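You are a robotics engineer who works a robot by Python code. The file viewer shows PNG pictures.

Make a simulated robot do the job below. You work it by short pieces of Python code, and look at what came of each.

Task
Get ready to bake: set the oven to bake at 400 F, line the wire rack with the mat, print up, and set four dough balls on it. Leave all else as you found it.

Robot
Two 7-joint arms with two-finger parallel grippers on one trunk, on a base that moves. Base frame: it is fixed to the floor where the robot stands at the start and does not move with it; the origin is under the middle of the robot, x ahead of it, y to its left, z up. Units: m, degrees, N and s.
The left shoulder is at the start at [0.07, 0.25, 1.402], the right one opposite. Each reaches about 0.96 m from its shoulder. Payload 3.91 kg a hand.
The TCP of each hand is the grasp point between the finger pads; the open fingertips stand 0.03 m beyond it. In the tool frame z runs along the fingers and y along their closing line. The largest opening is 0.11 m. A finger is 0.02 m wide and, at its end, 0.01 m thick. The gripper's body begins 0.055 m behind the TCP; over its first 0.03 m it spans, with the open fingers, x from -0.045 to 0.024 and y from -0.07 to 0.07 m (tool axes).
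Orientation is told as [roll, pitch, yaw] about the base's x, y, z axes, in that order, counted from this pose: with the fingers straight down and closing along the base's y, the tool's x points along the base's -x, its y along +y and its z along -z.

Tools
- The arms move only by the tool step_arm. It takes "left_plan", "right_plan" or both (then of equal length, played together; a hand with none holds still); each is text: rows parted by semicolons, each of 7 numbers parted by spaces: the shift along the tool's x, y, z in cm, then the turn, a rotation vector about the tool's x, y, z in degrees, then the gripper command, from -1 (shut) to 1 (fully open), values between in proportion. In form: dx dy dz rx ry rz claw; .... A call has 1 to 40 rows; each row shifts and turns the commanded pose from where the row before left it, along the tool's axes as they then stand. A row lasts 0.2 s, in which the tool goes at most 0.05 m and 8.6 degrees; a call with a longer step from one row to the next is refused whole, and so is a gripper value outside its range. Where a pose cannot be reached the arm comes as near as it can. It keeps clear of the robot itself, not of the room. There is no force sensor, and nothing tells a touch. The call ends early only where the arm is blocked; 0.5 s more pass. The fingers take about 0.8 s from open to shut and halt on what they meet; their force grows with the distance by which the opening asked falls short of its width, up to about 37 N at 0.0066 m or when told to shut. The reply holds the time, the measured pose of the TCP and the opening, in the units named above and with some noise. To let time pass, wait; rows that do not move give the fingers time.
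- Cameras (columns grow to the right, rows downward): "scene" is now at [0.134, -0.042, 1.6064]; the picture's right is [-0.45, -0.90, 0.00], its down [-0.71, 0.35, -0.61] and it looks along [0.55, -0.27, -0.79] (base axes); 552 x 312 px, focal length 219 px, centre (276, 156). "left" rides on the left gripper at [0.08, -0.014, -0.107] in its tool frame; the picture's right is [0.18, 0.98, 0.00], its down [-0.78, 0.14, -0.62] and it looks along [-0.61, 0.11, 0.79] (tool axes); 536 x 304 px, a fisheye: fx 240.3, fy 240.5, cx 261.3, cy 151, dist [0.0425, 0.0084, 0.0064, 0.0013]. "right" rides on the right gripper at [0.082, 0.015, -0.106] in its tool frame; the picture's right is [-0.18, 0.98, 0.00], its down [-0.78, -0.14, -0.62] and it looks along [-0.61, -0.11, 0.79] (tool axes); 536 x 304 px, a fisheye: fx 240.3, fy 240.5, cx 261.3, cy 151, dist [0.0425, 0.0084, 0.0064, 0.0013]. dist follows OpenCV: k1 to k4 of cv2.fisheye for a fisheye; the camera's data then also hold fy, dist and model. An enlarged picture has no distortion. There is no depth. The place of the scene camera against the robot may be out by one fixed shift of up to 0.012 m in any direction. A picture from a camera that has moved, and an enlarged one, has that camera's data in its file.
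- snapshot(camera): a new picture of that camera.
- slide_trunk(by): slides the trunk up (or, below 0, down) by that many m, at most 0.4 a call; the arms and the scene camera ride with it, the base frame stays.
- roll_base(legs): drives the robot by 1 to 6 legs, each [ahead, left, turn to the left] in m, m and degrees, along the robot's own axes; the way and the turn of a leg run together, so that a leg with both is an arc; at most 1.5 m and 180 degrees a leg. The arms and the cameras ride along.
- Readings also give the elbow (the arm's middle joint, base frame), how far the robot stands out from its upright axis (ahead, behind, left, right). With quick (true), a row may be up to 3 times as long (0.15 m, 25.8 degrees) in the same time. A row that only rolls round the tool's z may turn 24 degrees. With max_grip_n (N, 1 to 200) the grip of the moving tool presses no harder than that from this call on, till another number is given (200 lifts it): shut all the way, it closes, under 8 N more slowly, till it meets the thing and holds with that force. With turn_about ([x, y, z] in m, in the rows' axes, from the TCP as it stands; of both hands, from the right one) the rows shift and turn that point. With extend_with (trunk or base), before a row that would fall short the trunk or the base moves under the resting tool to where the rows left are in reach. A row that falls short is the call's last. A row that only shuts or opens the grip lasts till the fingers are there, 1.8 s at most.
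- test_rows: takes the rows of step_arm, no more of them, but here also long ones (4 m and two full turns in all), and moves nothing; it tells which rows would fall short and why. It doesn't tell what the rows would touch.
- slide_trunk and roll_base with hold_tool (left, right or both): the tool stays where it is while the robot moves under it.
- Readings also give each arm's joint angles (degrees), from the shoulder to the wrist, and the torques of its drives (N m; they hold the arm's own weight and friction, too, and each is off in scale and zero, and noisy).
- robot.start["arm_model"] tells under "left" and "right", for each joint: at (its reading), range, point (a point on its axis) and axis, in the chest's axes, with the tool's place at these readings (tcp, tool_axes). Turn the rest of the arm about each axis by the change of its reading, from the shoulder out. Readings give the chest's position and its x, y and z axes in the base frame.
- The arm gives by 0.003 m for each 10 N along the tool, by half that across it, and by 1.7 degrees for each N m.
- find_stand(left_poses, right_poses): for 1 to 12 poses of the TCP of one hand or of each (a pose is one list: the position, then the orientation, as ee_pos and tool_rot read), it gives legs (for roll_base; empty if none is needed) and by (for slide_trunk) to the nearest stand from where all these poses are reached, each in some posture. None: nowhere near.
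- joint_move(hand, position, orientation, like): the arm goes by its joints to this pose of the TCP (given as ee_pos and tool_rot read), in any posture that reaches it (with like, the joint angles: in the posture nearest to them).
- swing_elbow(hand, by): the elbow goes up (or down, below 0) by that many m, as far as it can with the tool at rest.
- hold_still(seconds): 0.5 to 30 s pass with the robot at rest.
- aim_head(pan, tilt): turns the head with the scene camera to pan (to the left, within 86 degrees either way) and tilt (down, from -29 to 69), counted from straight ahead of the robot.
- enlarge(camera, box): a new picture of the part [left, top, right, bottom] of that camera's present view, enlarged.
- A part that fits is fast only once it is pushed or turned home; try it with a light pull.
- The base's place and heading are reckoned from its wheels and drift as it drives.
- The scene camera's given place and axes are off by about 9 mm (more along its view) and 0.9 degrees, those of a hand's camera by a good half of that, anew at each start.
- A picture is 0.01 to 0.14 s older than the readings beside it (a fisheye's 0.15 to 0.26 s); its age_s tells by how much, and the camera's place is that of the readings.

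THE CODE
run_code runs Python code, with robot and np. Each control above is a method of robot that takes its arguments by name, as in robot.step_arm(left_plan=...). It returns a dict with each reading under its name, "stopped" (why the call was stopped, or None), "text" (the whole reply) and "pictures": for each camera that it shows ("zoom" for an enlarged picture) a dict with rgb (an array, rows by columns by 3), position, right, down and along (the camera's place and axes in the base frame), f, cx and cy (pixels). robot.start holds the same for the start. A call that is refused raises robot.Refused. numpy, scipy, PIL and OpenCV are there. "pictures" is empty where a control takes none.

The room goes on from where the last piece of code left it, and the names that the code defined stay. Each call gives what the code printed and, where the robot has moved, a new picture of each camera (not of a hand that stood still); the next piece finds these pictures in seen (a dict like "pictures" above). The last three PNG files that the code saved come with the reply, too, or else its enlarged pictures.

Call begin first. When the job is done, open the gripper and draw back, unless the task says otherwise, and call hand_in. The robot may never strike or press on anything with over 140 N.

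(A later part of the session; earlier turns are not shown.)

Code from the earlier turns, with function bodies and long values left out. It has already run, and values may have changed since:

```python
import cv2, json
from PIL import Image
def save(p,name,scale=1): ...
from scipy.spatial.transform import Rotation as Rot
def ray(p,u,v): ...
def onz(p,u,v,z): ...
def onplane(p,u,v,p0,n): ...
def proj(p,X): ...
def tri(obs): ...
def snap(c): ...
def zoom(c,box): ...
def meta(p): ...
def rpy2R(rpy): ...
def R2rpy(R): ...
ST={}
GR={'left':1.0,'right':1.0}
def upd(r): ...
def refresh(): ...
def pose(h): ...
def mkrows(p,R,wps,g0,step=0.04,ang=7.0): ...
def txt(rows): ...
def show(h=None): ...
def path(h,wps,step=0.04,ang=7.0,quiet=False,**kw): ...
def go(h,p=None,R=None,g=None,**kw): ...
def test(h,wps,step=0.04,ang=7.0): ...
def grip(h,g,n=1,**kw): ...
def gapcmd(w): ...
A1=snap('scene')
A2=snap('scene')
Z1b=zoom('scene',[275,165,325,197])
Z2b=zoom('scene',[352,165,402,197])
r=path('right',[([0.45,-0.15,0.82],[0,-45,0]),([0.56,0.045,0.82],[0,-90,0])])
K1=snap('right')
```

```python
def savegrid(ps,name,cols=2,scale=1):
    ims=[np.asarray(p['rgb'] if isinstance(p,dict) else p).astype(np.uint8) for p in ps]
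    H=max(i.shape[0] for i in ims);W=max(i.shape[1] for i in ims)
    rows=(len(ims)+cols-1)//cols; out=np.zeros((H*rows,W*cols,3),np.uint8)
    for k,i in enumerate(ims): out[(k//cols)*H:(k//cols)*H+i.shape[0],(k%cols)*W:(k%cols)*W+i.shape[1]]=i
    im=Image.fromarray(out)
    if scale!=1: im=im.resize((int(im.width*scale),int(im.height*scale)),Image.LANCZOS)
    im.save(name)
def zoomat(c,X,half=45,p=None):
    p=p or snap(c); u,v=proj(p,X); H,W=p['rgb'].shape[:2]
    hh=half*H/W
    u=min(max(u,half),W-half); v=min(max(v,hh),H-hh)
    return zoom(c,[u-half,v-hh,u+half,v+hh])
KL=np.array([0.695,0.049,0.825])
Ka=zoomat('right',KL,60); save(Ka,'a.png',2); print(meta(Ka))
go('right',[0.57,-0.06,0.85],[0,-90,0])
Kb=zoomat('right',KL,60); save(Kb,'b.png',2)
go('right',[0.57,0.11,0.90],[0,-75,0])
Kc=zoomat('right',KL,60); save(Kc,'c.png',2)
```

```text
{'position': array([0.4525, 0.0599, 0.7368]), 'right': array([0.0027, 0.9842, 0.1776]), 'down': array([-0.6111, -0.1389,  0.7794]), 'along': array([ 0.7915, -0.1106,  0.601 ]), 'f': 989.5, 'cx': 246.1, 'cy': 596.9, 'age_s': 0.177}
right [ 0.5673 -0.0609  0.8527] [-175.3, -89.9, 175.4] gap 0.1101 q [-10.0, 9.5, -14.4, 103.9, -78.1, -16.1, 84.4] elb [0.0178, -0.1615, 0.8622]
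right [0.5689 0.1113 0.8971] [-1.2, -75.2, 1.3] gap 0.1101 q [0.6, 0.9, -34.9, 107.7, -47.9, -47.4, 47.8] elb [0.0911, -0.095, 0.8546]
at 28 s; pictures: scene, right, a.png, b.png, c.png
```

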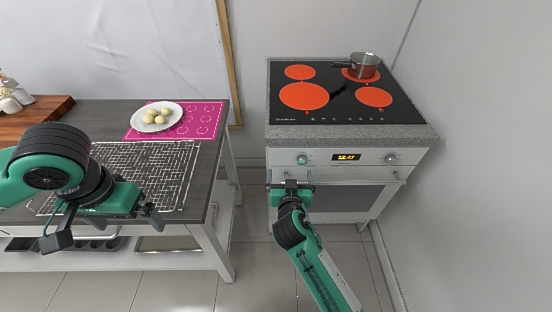

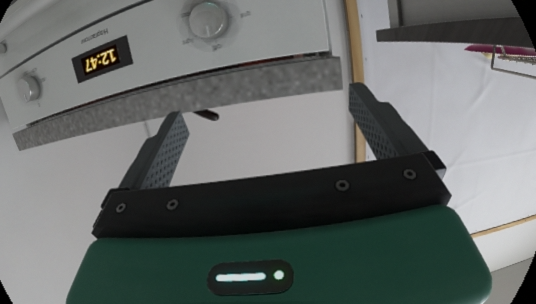

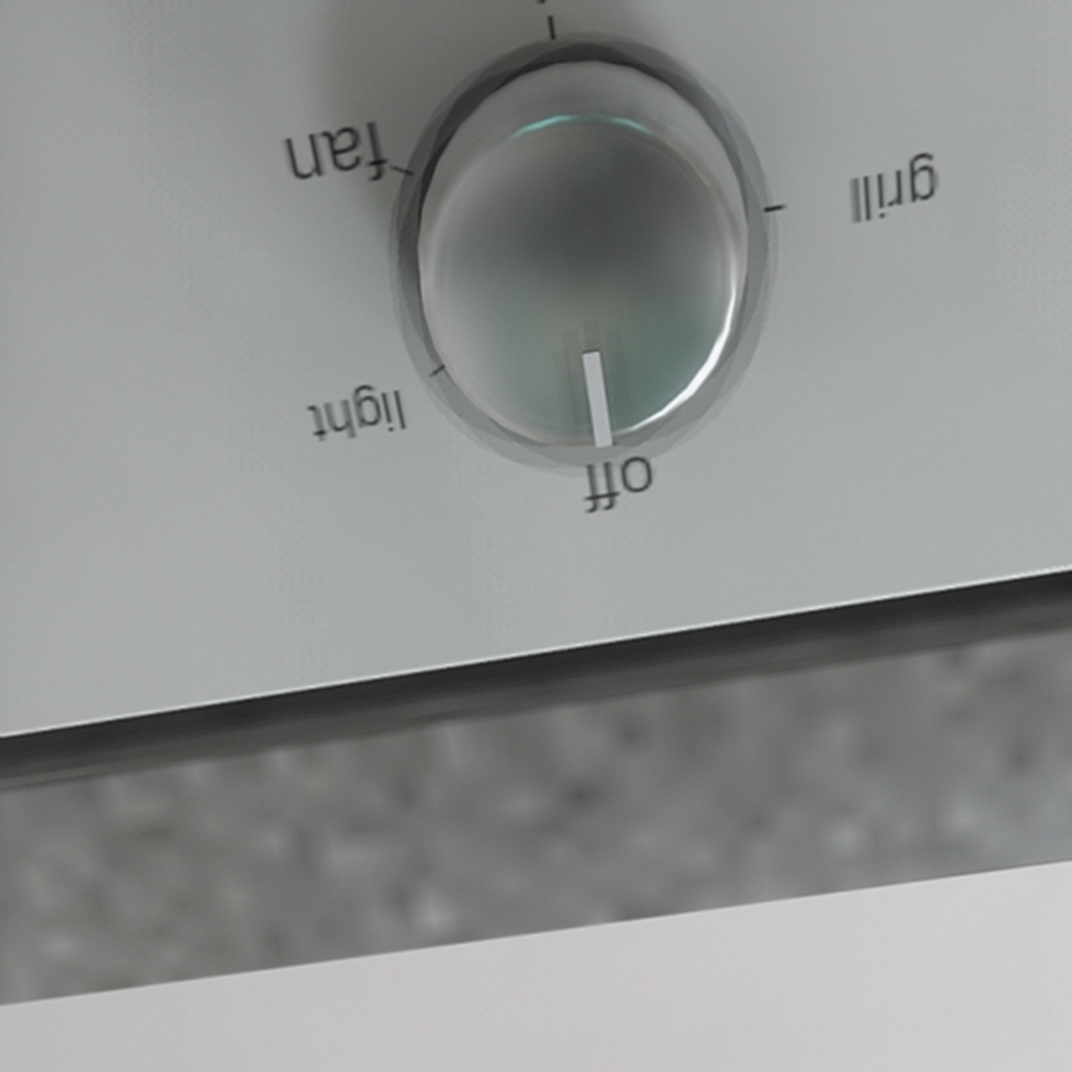

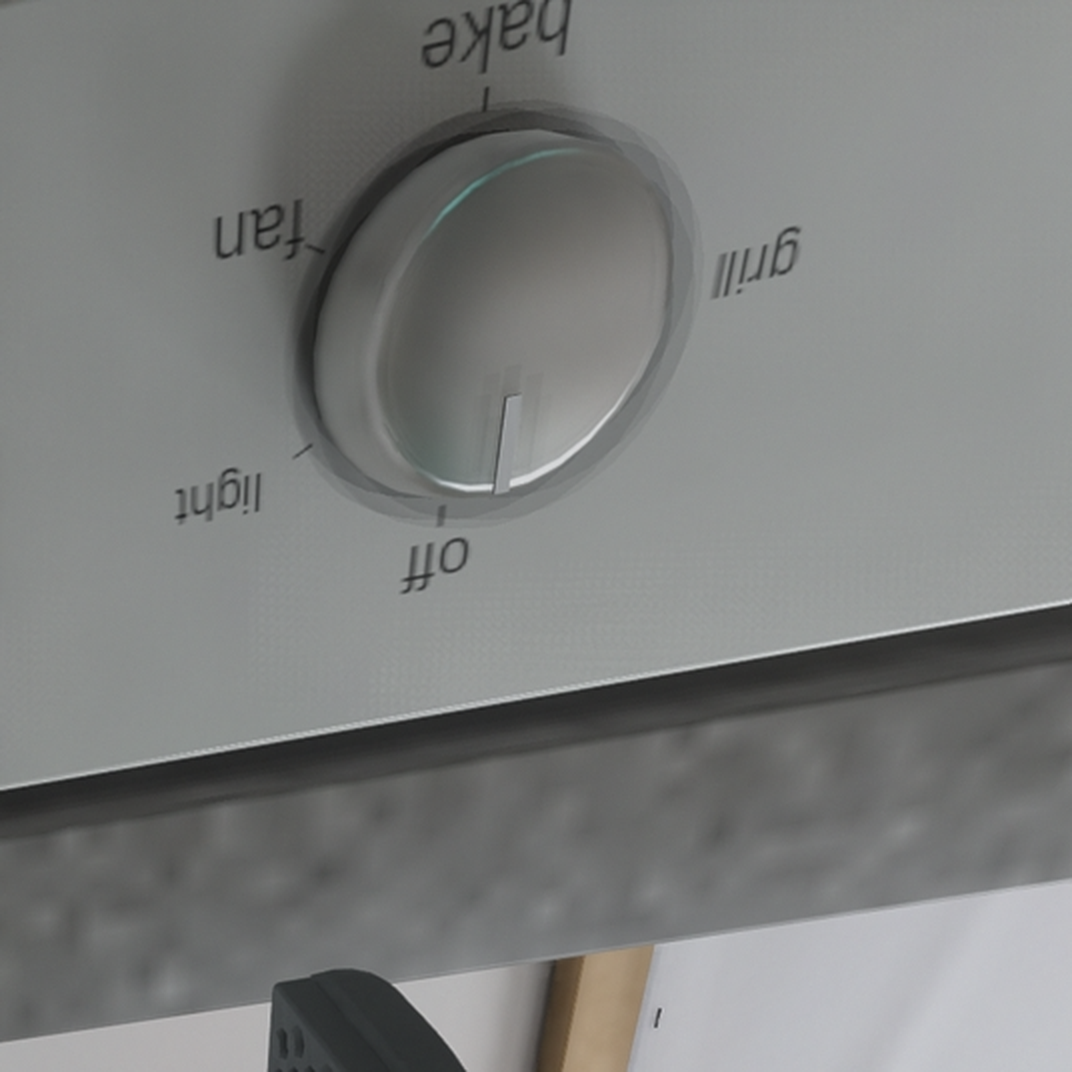

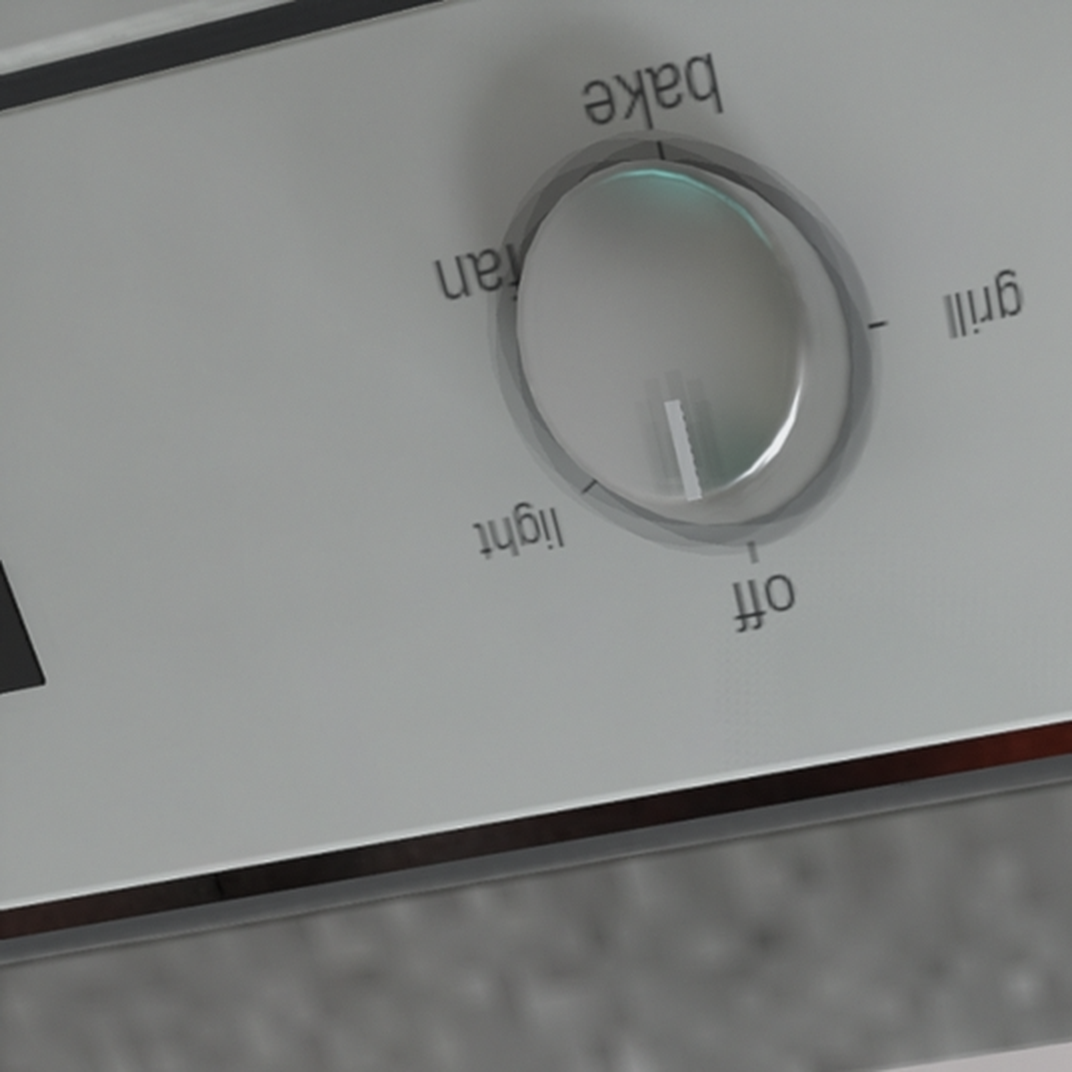

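```python
def T(*obs): 
    X,e=tri([(p,u/2,v/2) for p,u,v in obs]); return X,np.round(e,4)
pts={'bake':T((Ka,552,28),(Kb,486,100),(Kc,661,150)),'light':T((Ka,437,371),(Kb,303,451),(Kc,590,486)),
'grill':T((Ka,775,208),(Kc,877,325)),'off':T((Kb,441,516),(Kc,753,552)),'fan':T((Ka,403,170),(Kb,314,248)),
'mark_in':T((Ka,591,352),(Kb,513,396),(Kc,672,402)),'mark_out':T((Ka,603,446),(Kb,500,493),(Kc,695,499))}
for k,v in pts.items(): print(k,v)
c=(pts['bake'][0]+pts['off'][0])/2; print(c)
for k,v in pts.items(): d=v[0]-c; print(k,np.degrees(np.arctan2(-d[1],d[2]))%360,np.hypot(d[1],d[2]))
print(onplane(Ka,418/2,250/2,c-[0.005,0,0],[1,0,0]),onplane(Ka,748/2,250/2,c-[0.005,0,0],[1,0,0]))
```

```text
bake (array([0.7313, 0.0611, 0.7718]), array([0.0012, 0.0009, 0.002 ]))
light (array([0.7322, 0.0395, 0.809 ]), array([0.0012, 0.0005, 0.0016]))
grill (array([0.7306, 0.0862, 0.7965]), array([0.0013, 0.0013]))
off (array([0.733 , 0.062 , 0.8214]), array([0.0009, 0.0009]))
fan (array([0.7315, 0.039 , 0.7847]), array([0.0001, 0.0001]))
mark_in (array([0.7093, 0.0602, 0.8043]), array([0.001 , 0.0005, 0.0014]))
mark_out (array([0.7094, 0.0601, 0.8158]), array([0.0011, 0.0005, 0.0014]))
[0.7322 0.0615 0.7966]
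bake 179.0403610402741 0.02480069287246493
light 60.62733290208858 0.025253938434937746
grill 269.783584054015 0.02466148137663588
off 359.0403610402741 0.02480069287246493
fan 117.93866037203044 0.025546000705380847
mark_in 10.098799706702184 0.007767087504305622
mark_out 4.221125656746485 0.01926310955331722
[0.7272 0.0393 0.7933] [0.7272 0.0809 0.8008]
at 28 s; pictures: none, as the robot has not moved
```

```python
def Rk(roll,pitch=-90,yaw=0): return rpy2R([0,pitch,yaw])@Rot.from_euler('z',roll,degrees=True).as_matrix()
KL=np.array([0.732,0.0615,0.7966])
views=[Ka,Kb,Kc]
for p,R in [([0.61,0.06,0.81],Rk(0)),([0.61,0.06,0.80],Rk(-45)),([0.61,0.06,0.80],Rk(-90)),([0.60,0.02,0.84],Rk(-90,-75,15)),([0.61,0.06,0.80],Rk(0)),([0.61,0.06,0.80],Rk(55)),([0.60,0.09,0.85],Rk(40,-70,-10))]:
    r=go('right',p,R)
    if r['stopped']: break
    refresh()
    views.append(zoomat('right',KL,60))
savegrid(views[3:],'a.png',cols=4,scale=0.6)
```

```text
right [0.6115 0.0587 0.8089] [71.9, -89.7, -71.9] gap 0.1101 q [1.4, 4.0, -29.5, 87.0, -92.4, -29.3, 97.9] elb [0.0935, -0.1192, 0.8558]
right [0.6104 0.0609 0.8021] [-90.3, -44.8, 90.3] gap 0.1101 q [1.4, 3.3, -29.1, 85.4, -96.2, -29.1, 55.9] elb [0.1003, -0.1149, 0.8536]
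right [0.6106 0.0611 0.8003] [-89.8, -0.1, 90.2] gap 0.1101 q [0.1, 0.7, -25.4, 85.5, -99.1, -25.4, 11.0] elb [0.0876, -0.0968, 0.8542]
right [0.6008 0.0187 0.8403] [-75.2, 0.3, 104.8] gap 0.1101 q [6.2, 23.7, -36.4, 103.1, -28.9, -29.6, -36.3] elb [0.1227, -0.2515, 0.8857]
right [0.6097 0.0632 0.7993] [40.9, -89.8, -40.7] gap 0.1101 q [2.2, 4.8, -31.5, 85.4, -93.4, -31.1, 100.3] elb [0.1016, -0.1238, 0.8545]
right [0.6099 0.059  0.8008] [89.9, -34.7, -89.8] gap 0.1101 q [2.8, 6.4, -32.8, 85.8, -91.5, -32.2, 155.3] elb [0.1058, -0.1341, 0.8574]
right [0.599  0.0887 0.8501] [60.1, -46.2, -77.6] gap 0.1101 q [2.2, -4.7, -29.5, 98.2, -53.3, -50.2, 93.0] elb [0.1016, -0.0597, 0.8565]
at 45 s; pictures: scene, right, a.png
```

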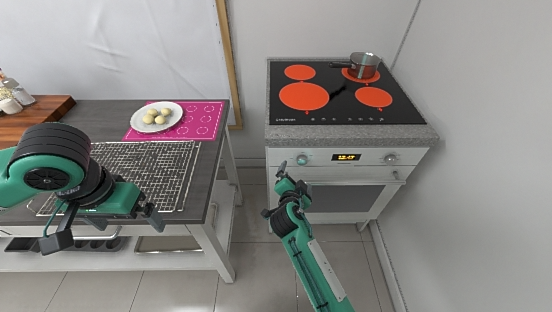

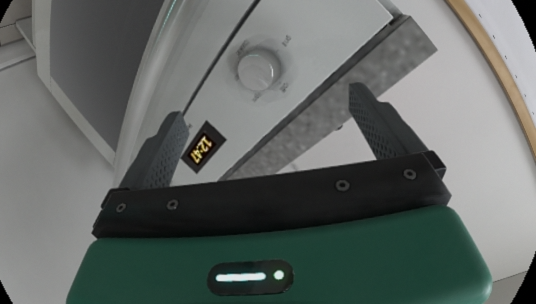

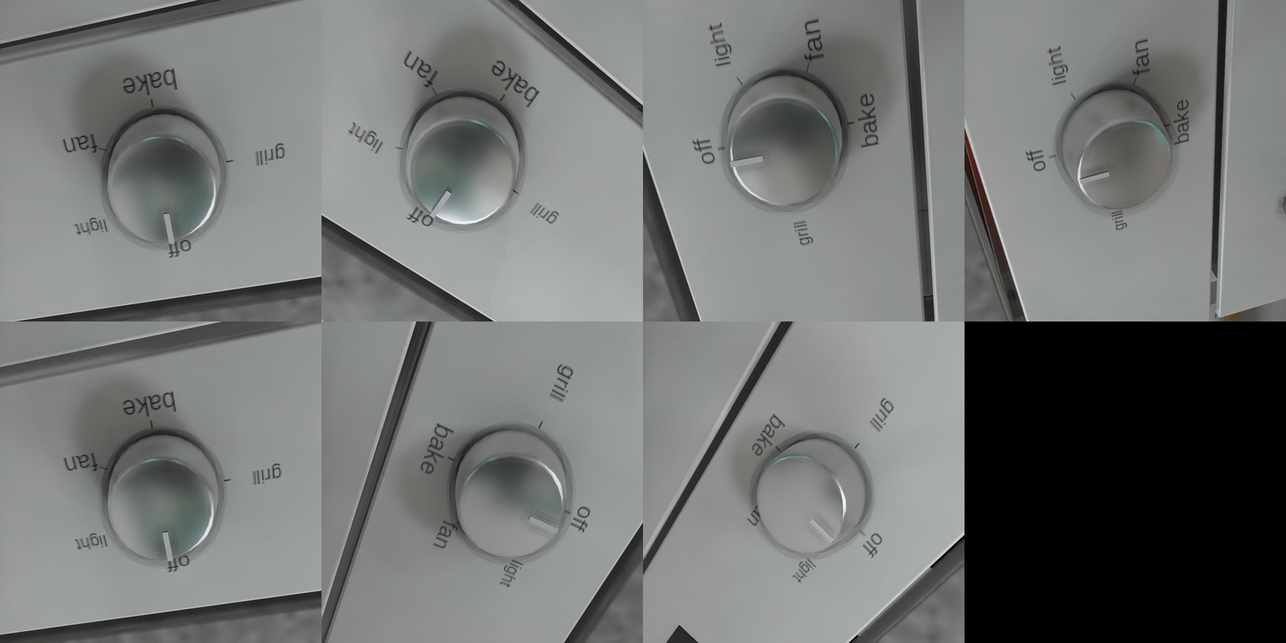

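```python
from scipy.optimize import least_squares
def projN(p,X):
    X=np.asarray(X,float)-np.array(p['position'])
    a=X@np.array(p['right']);b=X@np.array(p['down']);c=X@np.array(p['along'])
    if p.get('model')=='fisheye':
        r=np.hypot(a,b); th=np.arctan2(r,c); k=p['dist']
        s=th*(1+k[0]*th**2+k[1]*th**4+k[2]*th**6+k[3]*th**8)/np.maximum(r,1e-9)
        return p['cx']+p['f']*a*s,p['cy']+p.get('fy',p['f'])*b*s
    return p['cx']+p['f']*a/c,p['cy']+p.get('fy',p['f'])*b/c
def ortho(p,o,e1,e2,w,h,res):
    # o = centre; e1 to the right, e2 downward
    i,j=np.meshgrid(np.arange(w)-w/2,np.arange(h)-h/2)
    X=np.array(o)+res*(i[...,None]*np.array(e1,float)+j[...,None]*np.array(e2,float))
    u,v=projN(p,X)
    return cv2.remap(np.asarray(p['rgb']).astype(np.uint8),(u-0.5).astype(np.float32),(v-0.5).astype(np.float32),cv2.INTER_CUBIC)
def corr(p,d):
    q=dict(p); C=np.array([p['right'],p['down'],p['along']]).T
    U,_,Vt=np.linalg.svd(C); C=U@Vt
    q['position']=np.array(p['position'])+C@d[:3]; C=C@Rot.from_rotvec(d[3:6]).as_matrix()
    q['right'],q['down'],q['along']=C.T; return q
res=0.0002;N=600
os_=[ortho(v,KL,[0,-1,0],[0,0,-1],N,N,res) for v in views]
savegrid(os_,'a.png',cols=4,scale=0.5); Image.fromarray(os_[2]).save('b.png')
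```

```text
at 45 s; pictures: a.png, b.png
```

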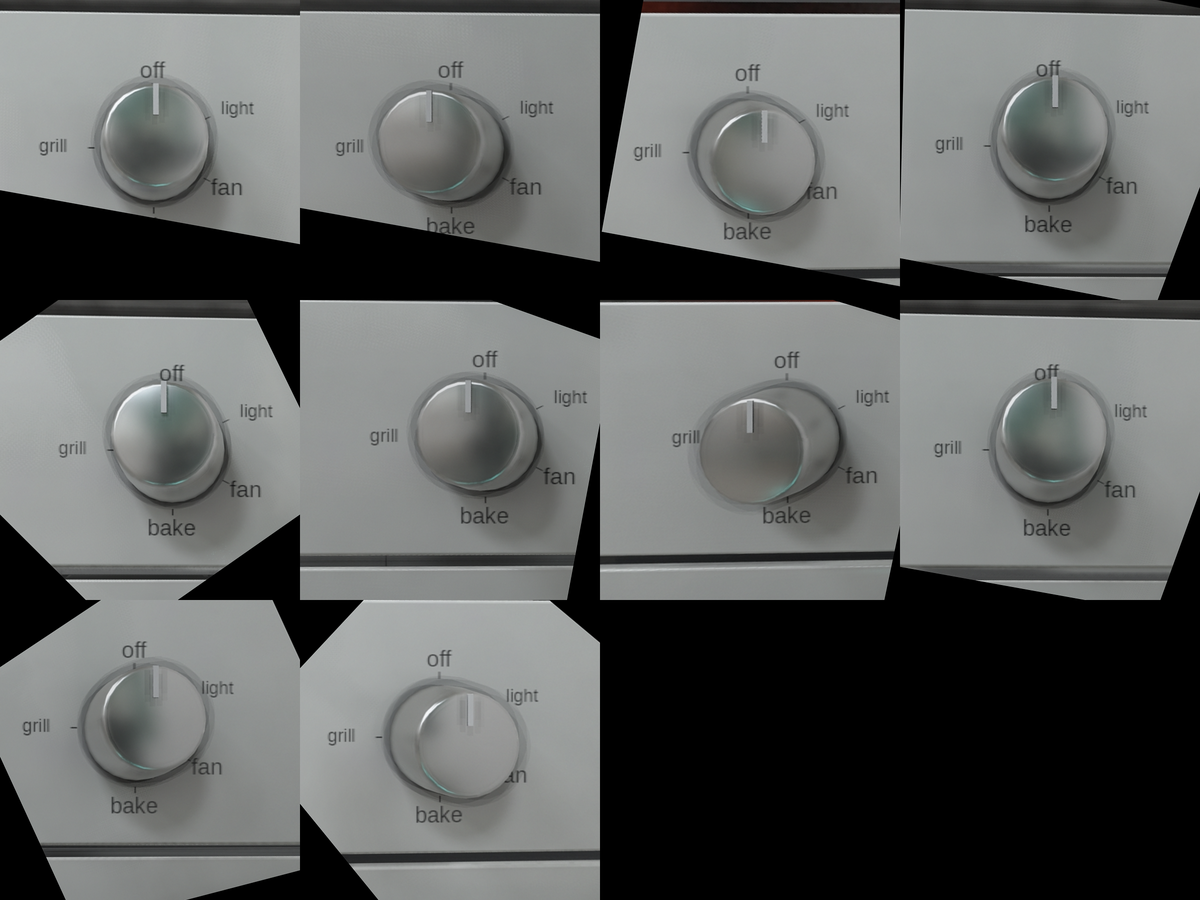

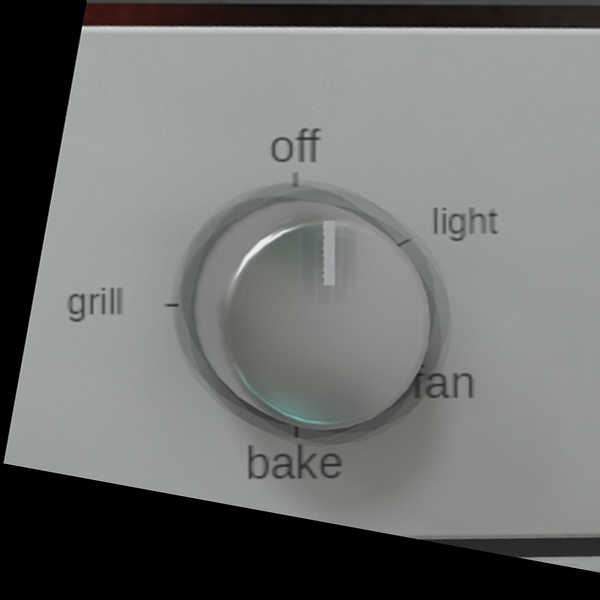

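```python
g=[cv2.cvtColor(o,cv2.COLOR_RGB2GRAY) for o in os_]
boxes={'off':(266,125,324,168),'light':(430,204,502,244),'grill':(62,284,128,324),'bake':(243,443,347,485),'fan':(430,366,478,404),'mark':(315,228,345,296)}
names=list(boxes); obs=[]
for k,(a,b,c_,d) in boxes.items():
    t=g[2][b:d,a:c_]
    for i,gi in enumerate(g):
        x0=max(0,a-110);y0=max(0,b-90)
        m=cv2.matchTemplate(gi[y0:d+90,x0:c_+110],t,cv2.TM_CCOEFF_NORMED); _,mx,_,loc=cv2.minMaxLoc(m)
        if mx>0.72 and k!='mark':
            cx=x0+loc[0]+(c_-a)/2; cy=y0+loc[1]+(d-b)/2
            X=KL+res*((cx-N/2)*np.array([0,-1,0])+(cy-N/2)*np.array([0,0,-1]))
            obs.append((i,names.index(k),proj(views[i],X)))
print(len(obs))
def resid(x):
    d=x[:6]; P=x[6:].reshape(-1,3); out=[]
    vs=[corr(v,d) for v in views]
    for i,k,uv in obs:
        o,dd=ray(vs[i],*uv); e=(P[k]-o); out+=list((e-dd*(e@dd))/0.0005)
    out+=list(d[:3]/0.004)+list(d[3:]/0.01)
    return np.array(out)
x0=np.r_[np.zeros(6),np.tile(KL,5)]
s=least_squares(resid,x0,loss='soft_l1'); print(s.x[:3],np.degrees(s.x[3:6])); print(s.x[6:].reshape(-1,3)); print(np.sqrt(np.mean(s.fun**2)))
print(np.sqrt(np.diag(np.linalg.inv(s.jac.T@s.jac)))[:9])
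CAL={'right':s.x[:6].copy(),'left':np.zeros(6),'scene':np.zeros(6)}
Ka_,Kb_,Kc_=[corr(v,CAL['right']) for v in (Ka,Kb,Kc)]
pts={'bake':T((Ka_,552,28),(Kb_,486,100),(Kc_,661,150)),'grill':T((Ka_,775,208),(Kc_,877,325)),'off':T((Kb_,441,516),(Kc_,753,552)),
'mark_in':T((Ka_,591,352),(Kb_,513,396),(Kc_,672,402)),'mark_out':T((Ka_,603,446),(Kb_,500,493),(Kc_,695,499))}
for k,v in pts.items(): print(k,v)
KL=(pts['bake'][0]+pts['off'][0])/2; print(KL)
savegrid([ortho(corr(v,CAL['right']),KL,[0,-1,0],[0,0,-1],N,N,res) for v in views],'a.png',cols=4,scale=0.5)
```

```text
47
[-0.0033  0.009   0.0002] [-0.604   0.0291 -0.1552]
[[0.7285 0.0569 0.8384]
 [0.7296 0.0222 0.823 ]
 [0.7269 0.0967 0.8071]
 [0.7284 0.0567 0.7752]
 [0.7299 0.0246 0.7908]]
0.9001496483321123
[0.001  0.0013 0.0012 0.0054 0.0039 0.0022 0.0008 0.0003 0.0003]
bake (array([0.7282, 0.056 , 0.7817]), array([0.0013, 0.0001, 0.0012]))
grill (array([0.7286, 0.081 , 0.807 ]), array([0.001, 0.001]))
off (array([0.7292, 0.0571, 0.8316]), array([0.0001, 0.0001]))
mark_in (array([0.7055, 0.0552, 0.8141]), array([0.0012, 0.0004, 0.0009]))
mark_out (array([0.7055, 0.0552, 0.8257]), array([0.0013, 0.0005, 0.0009]))
[0.7287 0.0566 0.8067]
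at 45 s; pictures: a.png
```

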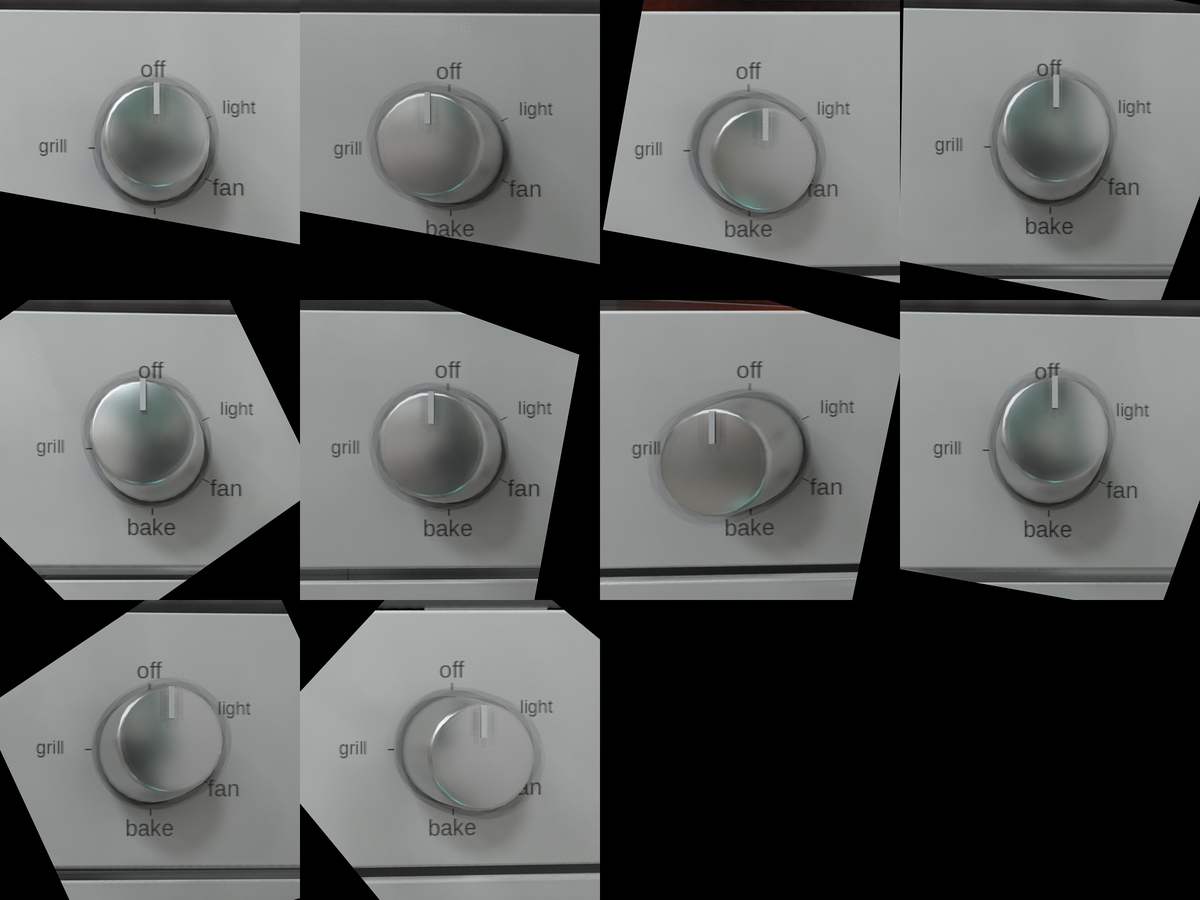

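```python
_snap,_zoom=snap,zoom
def snap(c): return corr(robot.snapshot(camera=c)['pictures'][c],CAL[c])
def zoom(c,box): return corr(robot.enlarge(camera=c,box=[int(round(b)) for b in box])['pictures']['zoom'],CAL[c])
def goto(h,p,R,g=None,tol=0.0012,n=2,**kw):
    r=go(h,p,R,g,quiet=True,**kw)
    for i in range(n):
        if r['stopped']: break
        if np.linalg.norm(pose(h)[0]-np.array(p))<tol: break
        r=go(h,p,R,quiet=True)
    show(h); return r
yawO=1.8; nO=np.array([np.cos(np.radians(yawO)),np.sin(np.radians(yawO)),0])
KL=np.array([0.7287,0.0565,0.8067])
go('right',KL-0.12*nO,Rk(0,-90,yawO),g=gapcmd(0.066))
goto('right',KL-0.065*nO,Rk(-70,-90,yawO))
refresh()
p=snap('right'); P,R=pose('right'); gp=ST['right_finger_gap']
z=zoom('right',[150,20,400,200]); im=np.array(z['rgb']).copy()
for sx in(-1,1):
  for sy in(-1,1):
    for zz in(0.03,0.0):
        u,v=proj(z,P+R@np.array([sx*0.01,sy*gp/2,zz])); cv2.circle(im,(int(u),int(v)),2,(255,0,0),-1)
Image.fromarray(im).resize((im.shape[1]*2,im.shape[0]*2)).save('a.png')
save(zoom('scene',[260,140,360,210]),'b.png',2)
```

```text
right [0.6094 0.0547 0.805 ] [134.1, -89.8, -132.3] gap 0.0659 q [5.7, 12.0, -39.2, 87.2, -85.6, -36.3, 100.6] elb [0.1249, -0.1732, 0.8638]
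right [0.6622 0.0538 0.8066] [-90.2, -19.8, 91.9] gap 0.0659 q [14.2, 12.2, -42.7, 79.4, -82.3, -37.0, 33.2] elb [0.1798, -0.1747, 0.8723]
at 51 s; pictures: scene, right, a.png, b.png
```

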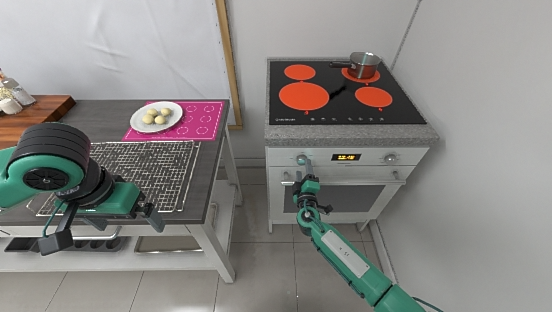

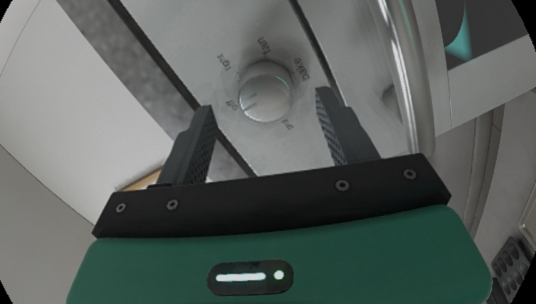

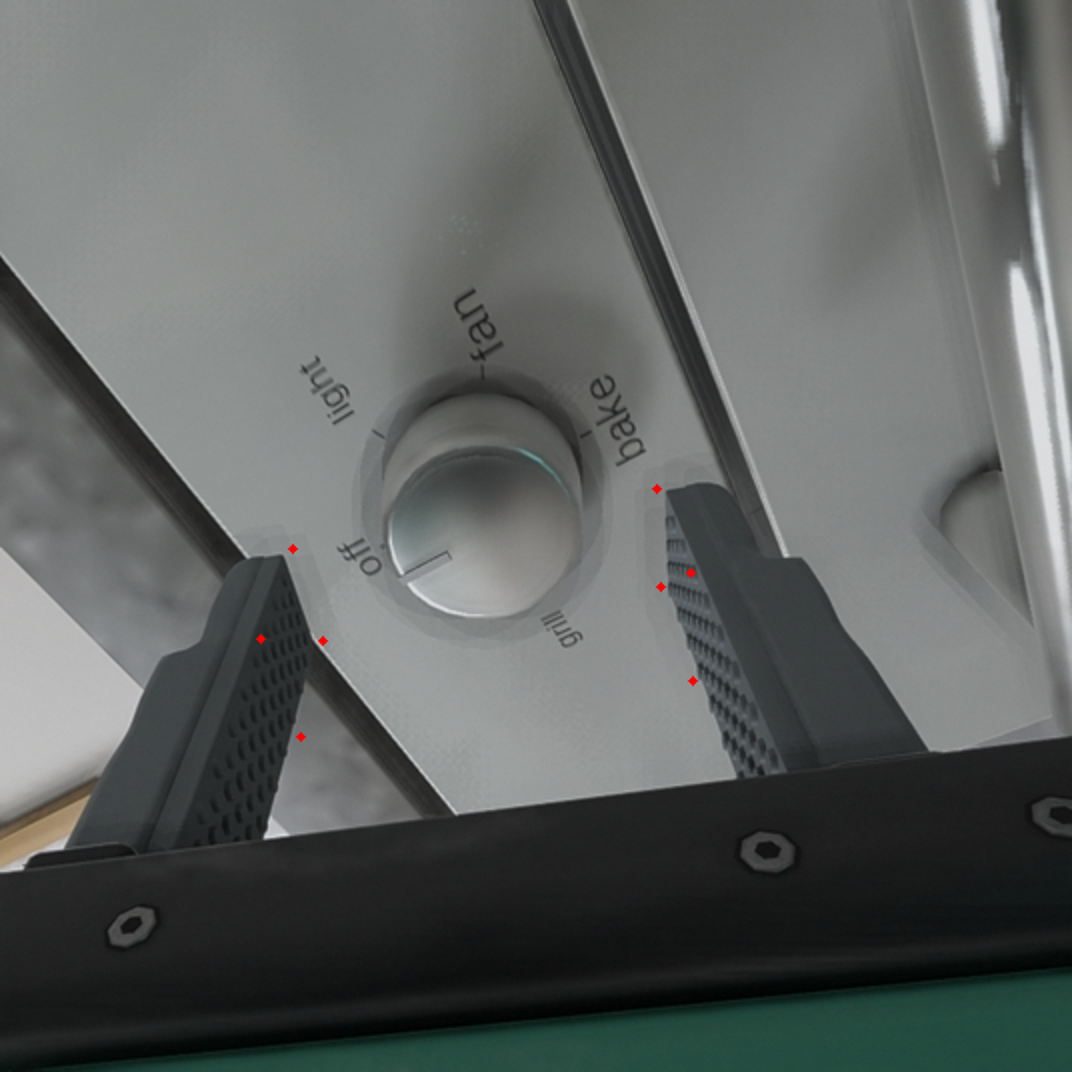

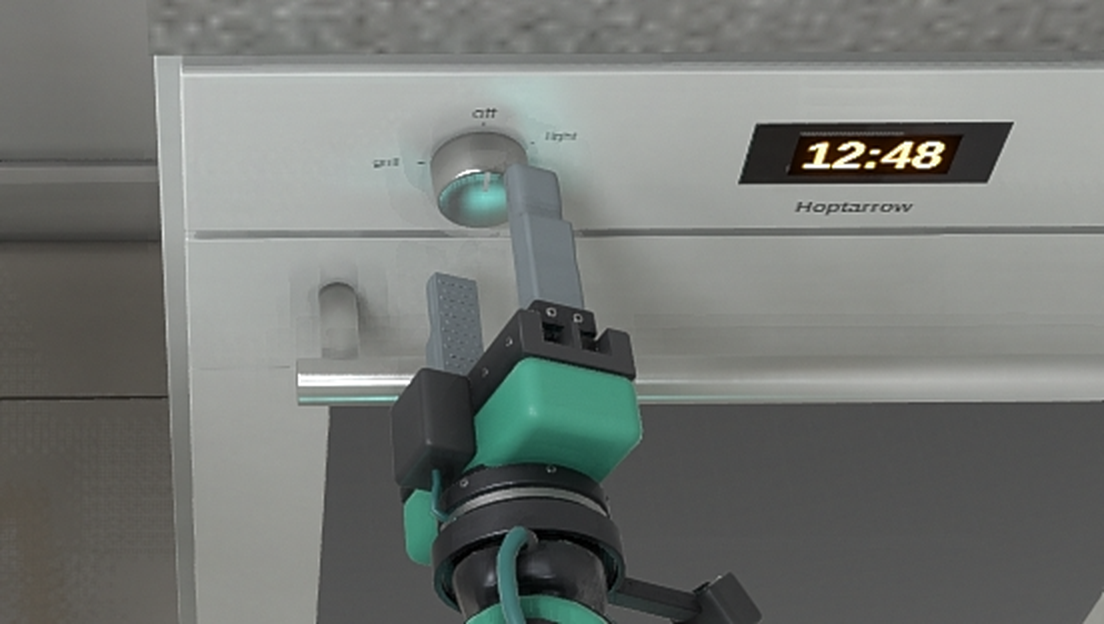

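```python
goto('right',KL-0.0355*nO,Rk(-70,-90,yawO),step=0.01)
grip('right',-1,max_grip_n=22)
print(ST['right_joint torques']); show('right')
def rollrows(h,deg,per=8):
    n=int(np.ceil(abs(deg)/per)); r=upd(robot.step_arm(**{h+'_plan':txt([[0,0,0,0,0,deg/n,GR[h]]]*n)}))
    print('stopped',r['stopped'],ST[h+'_joint torques']); show(h); return r
rollrows('right',30,6)
def knobview(K,half=60):
    z=zoomat('right',K,half); return ortho(z,K-0.0232*nO,[nO[1],-nO[0],0],[0,0,-1],500,500,0.0002),ortho(z,K,[nO[1],-nO[0],0],[0,0,-1],500,500,0.0002)
savegrid(knobview(KL),'a.png')
```

```text
right [0.6932 0.0551 0.8074] [-90.2, -19.8, 92.0] gap 0.0659 q [17.9, 10.7, -42.5, 74.4, -82.6, -35.6, 34.9] elb [0.2036, -0.1647, 0.8825]
gap 0.0408 None
[15.24, -0.92, 3.61, 7.52, -0.82, -0.51, -0.06]
right [0.6947 0.0552 0.8068] [-89.7, -19.9, 91.8] gap 0.0408 q [17.9, 10.6, -42.4, 74.4, -82.2, -35.4, 34.6] elb [0.2057, -0.1647, 0.8798]
stopped None [18.15, -1.35, 4.37, 8.49, -1.1, -0.9, -0.07]
right [0.6946 0.0553 0.8066] [-89.6, -50.0, 91.6] gap 0.0408 q [17.0, 9.6, -40.3, 74.5, -83.5, -33.9, 64.2] elb [0.1989, -0.1531, 0.8781]
at 56 s; pictures: scene, right, a.png
```

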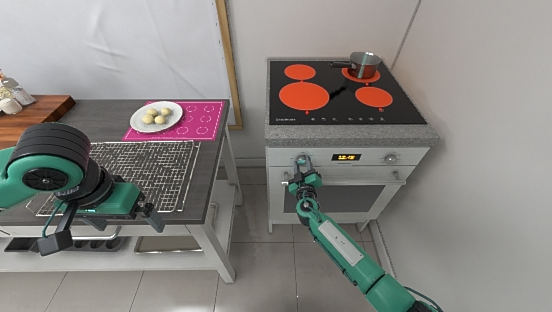

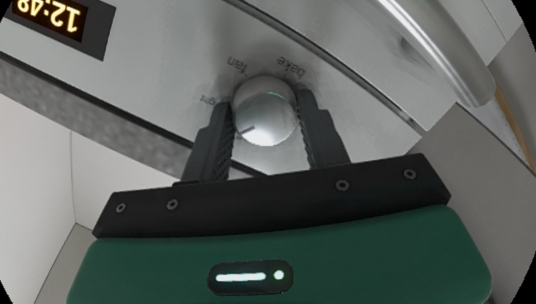

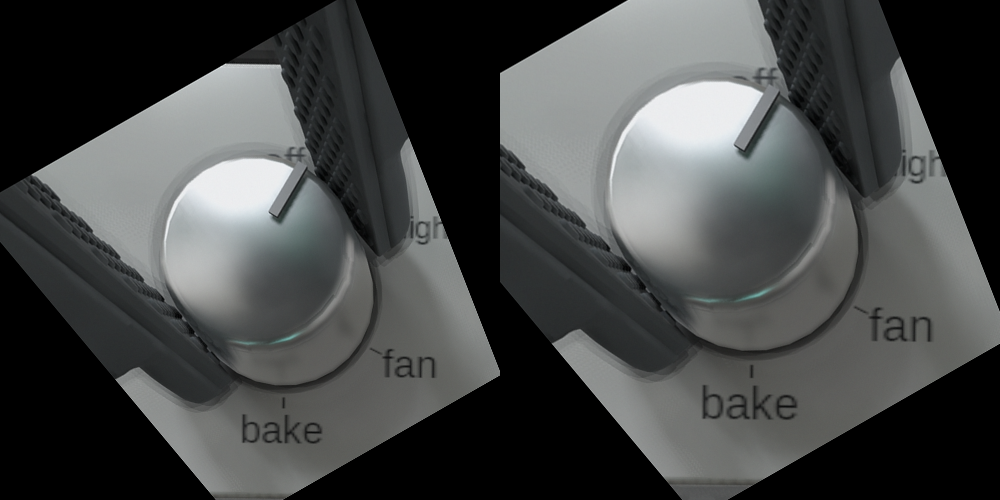

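```python
rollrows('right',90,8)
a=knobview(KL)
grip('right',gapcmd(0.066))
goto('right',KL-0.0355*nO,Rk(-30,-90,yawO))
b=knobview(KL)
savegrid([a[0],b[0]],'a.png')
```

```text
stopped None [17.77, -1.38, 4.16, 8.67, -1.14, -1.08, 0.0]
right [0.6936 0.0569 0.8058] [89.6, -39.9, -87.7] gap 0.0408 q [15.3, 7.5, -36.3, 74.5, -86.9, -30.9, 154.1] elb [0.1886, -0.1408, 0.8752]
gap 0.0657 None
right [0.6933 0.0555 0.8065] [-89.9, -59.9, 91.5] gap 0.0657 q [17.0, 9.5, -40.3, 74.5, -83.7, -34.2, 74.0] elb [0.1979, -0.1554, 0.8772]
at 62 s; pictures: scene, right, a.png
```

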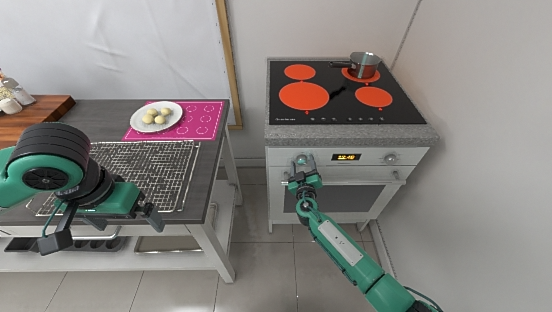

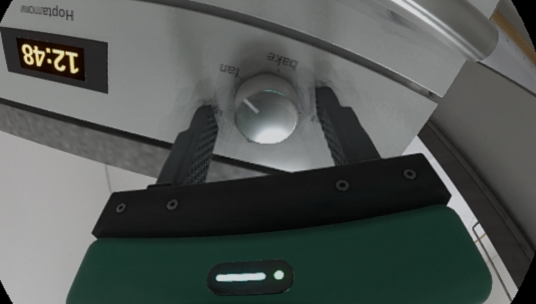

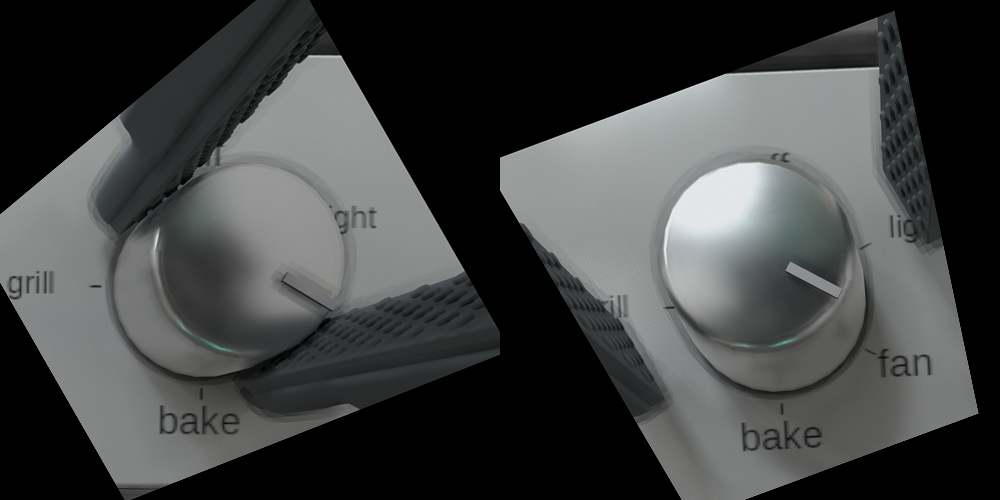

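```python
grip('right',-1)
rollrows('right',60,6)
grip('right',gapcmd(0.066))
go('right',KL-0.11*nO,Rk(30,-90,yawO),step=0.02)
go('right',KL-0.11*nO,Rk(0,-90,yawO))
refresh()
a=knobview(KL)
tO=np.array([nO[1],-nO[0],0])
KR=KL+0.349*tO
test('right',[(KR-0.12*nO,Rk(0,-90,yawO))])
r=go('right',KR-0.12*nO,Rk(0,-90,yawO)); refresh()
R1=zoomat('right',KR,60)
b=knobview(KR)
savegrid([a[0],a[1],b[0],b[1]],'a.png'); print(ST['stands out'])
```

```text
gap 0.0408 None
stopped None [15.29, -3.48, 2.31, 7.01, -0.66, -0.31, 0.03]
right [0.6935 0.0559 0.8058] [89.7, -60.3, -87.8] gap 0.0408 q [15.7, 7.9, -37.2, 74.4, -86.2, -31.6, 133.7] elb [0.192, -0.1432, 0.877]
gap 0.0656 None
right [0.6193 0.0539 0.8086] [89.5, -59.9, -88.0] gap 0.0656 q [5.9, 10.5, -37.2, 86.5, -85.0, -34.4, 128.7] elb [0.1258, -0.1621, 0.8636]
right [0.6176 0.0533 0.8051] [-156.7, -89.7, 158.5] gap 0.0656 q [6.8, 11.8, -39.2, 86.0, -85.4, -36.0, 100.6] elb [0.1323, -0.1695, 0.8644]
every row is in reach
right [ 0.6213 -0.2977  0.806 ] [137.3, -89.8, -135.6] gap 0.0656 q [5.2, 47.1, -33.7, 81.9, -100.4, -29.4, 150.4] elb [0.1066, -0.3846, 0.977]
[0.654, 0.29, 0.692, 0.618]
at 73 s; pictures: scene, right, a.png
```

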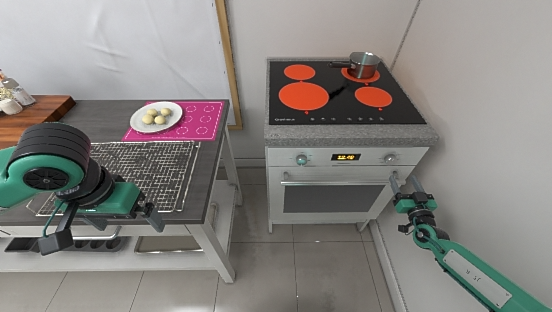

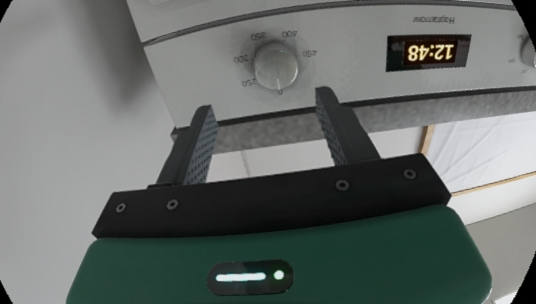

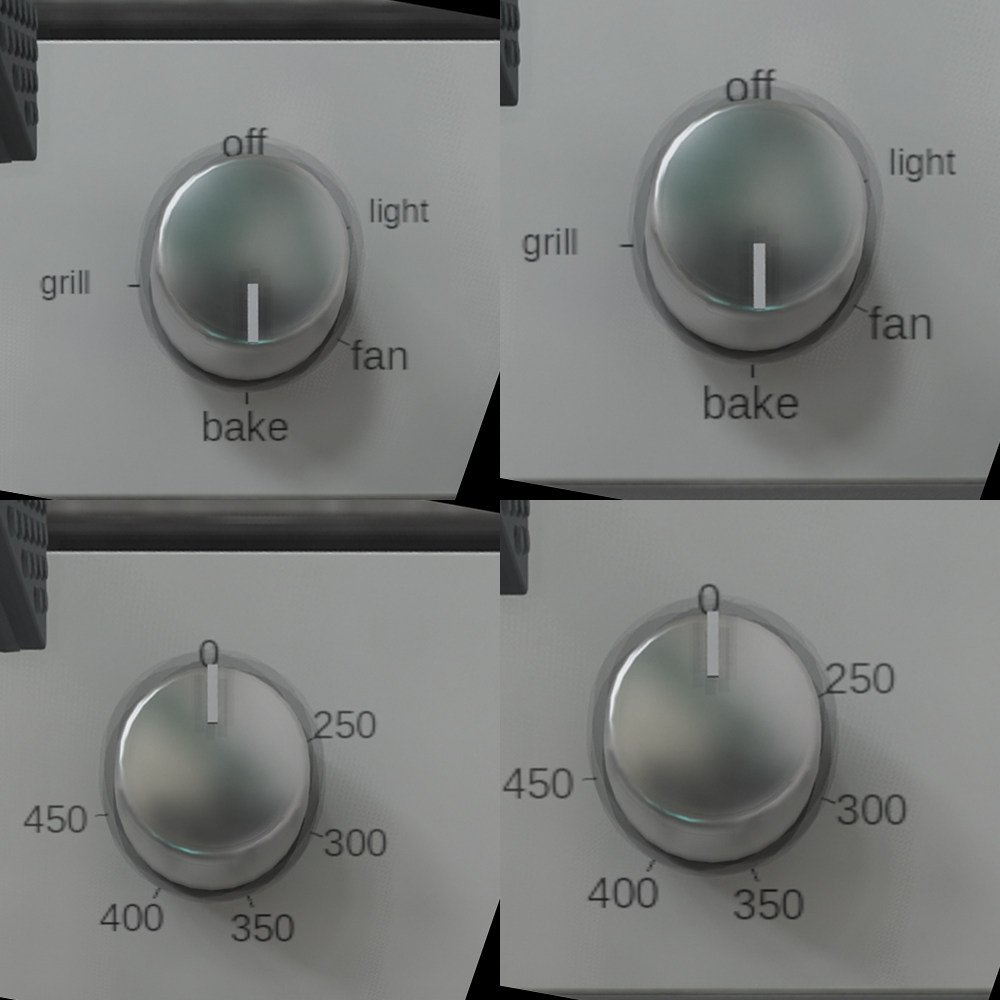

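```python
r=upd(robot.swing_elbow(hand='right',by=-0.07)); show('right'); print(ST['stands out'])
KR=KR+np.array([0,0.008,-0.003])
go('right',KR-0.12*nO+[0,0.05,0.04],Rk(-30,-75,-10)); refresh(); R2=zoomat('right',KR,60)
go('right',KR-0.11*nO+[0,0.0,0.0],Rk(-90,-90,yawO)); refresh(); R3=zoomat('right',KR,60)
print(ST['stands out'])
oR=[ortho(v,KR,tO,[0,0,-1],550,550,0.0002) for v in (R1,R2,R3)]
savegrid(oR,'a.png',cols=3)
```

```text
right [ 0.6212 -0.2975  0.8058] [139.6, -90.0, -137.8] gap 0.0656 q [-1.9, 34.2, -11.7, 81.9, -133.5, -15.7, 168.2] elb [0.0762, -0.3246, 0.9192]
[0.654, 0.29, 0.693, 0.547]
right [ 0.6189 -0.236   0.8452] [-62.3, -56.8, 56.3] gap 0.0656 q [0.6, -5.5, 20.7, 100.6, -159.2, 26.5, 123.1] elb [0.0924, -0.069, 0.8551]
right [ 0.6285 -0.2892  0.802 ] [-89.9, 0.0, 92.0] gap 0.0656 q [-0.9, 32.1, -10.8, 80.9, -139.2, -14.6, 81.9] elb [0.0827, -0.3128, 0.9121]
[0.661, 0.29, 0.693, 0.548]
at 79 s; pictures: scene, right, a.png
```

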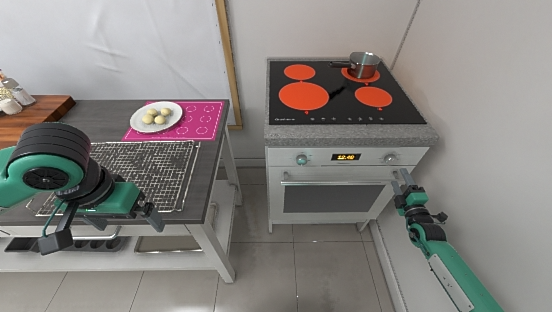

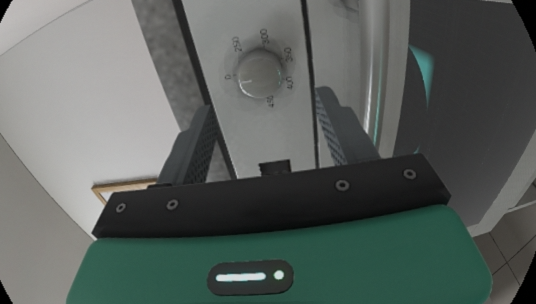

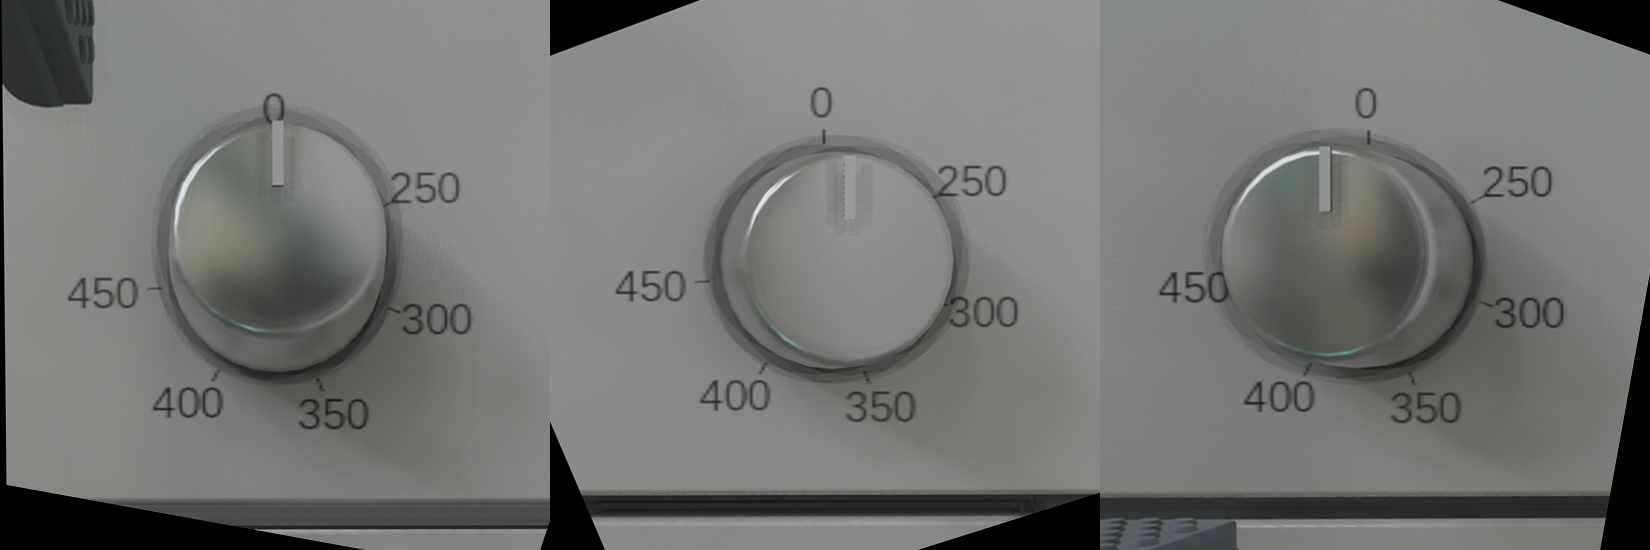

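```python
KR=KR+np.array([0,0.0002,0.0025]); print(KR)
goto('right',KR-0.07*nO,Rk(-85,-90,yawO),step=0.02)
goto('right',KR-0.0355*nO,Rk(-85,-90,yawO),step=0.01)
test('right',[(None,Rk(-15,-90,yawO))])
refresh()
a=knobview(KR); savegrid(a,'a.png')
```

```text
[ 0.7397 -0.2841  0.8062]
right [ 0.6701 -0.2868  0.8056] [-90.2, -4.8, 91.7] gap 0.0656 q [6.1, 31.8, -14.8, 75.1, -136.4, -14.8, 85.0] elb [0.1247, -0.3085, 0.9168]
right [ 0.7033 -0.2856  0.8056] [-89.9, -5.1, 91.7] gap 0.0656 q [11.9, 31.6, -18.6, 69.6, -135.8, -15.3, 86.0] elb [0.1587, -0.3065, 0.9219]
every row is in reach
at 82 s; pictures: scene, right, a.png
```

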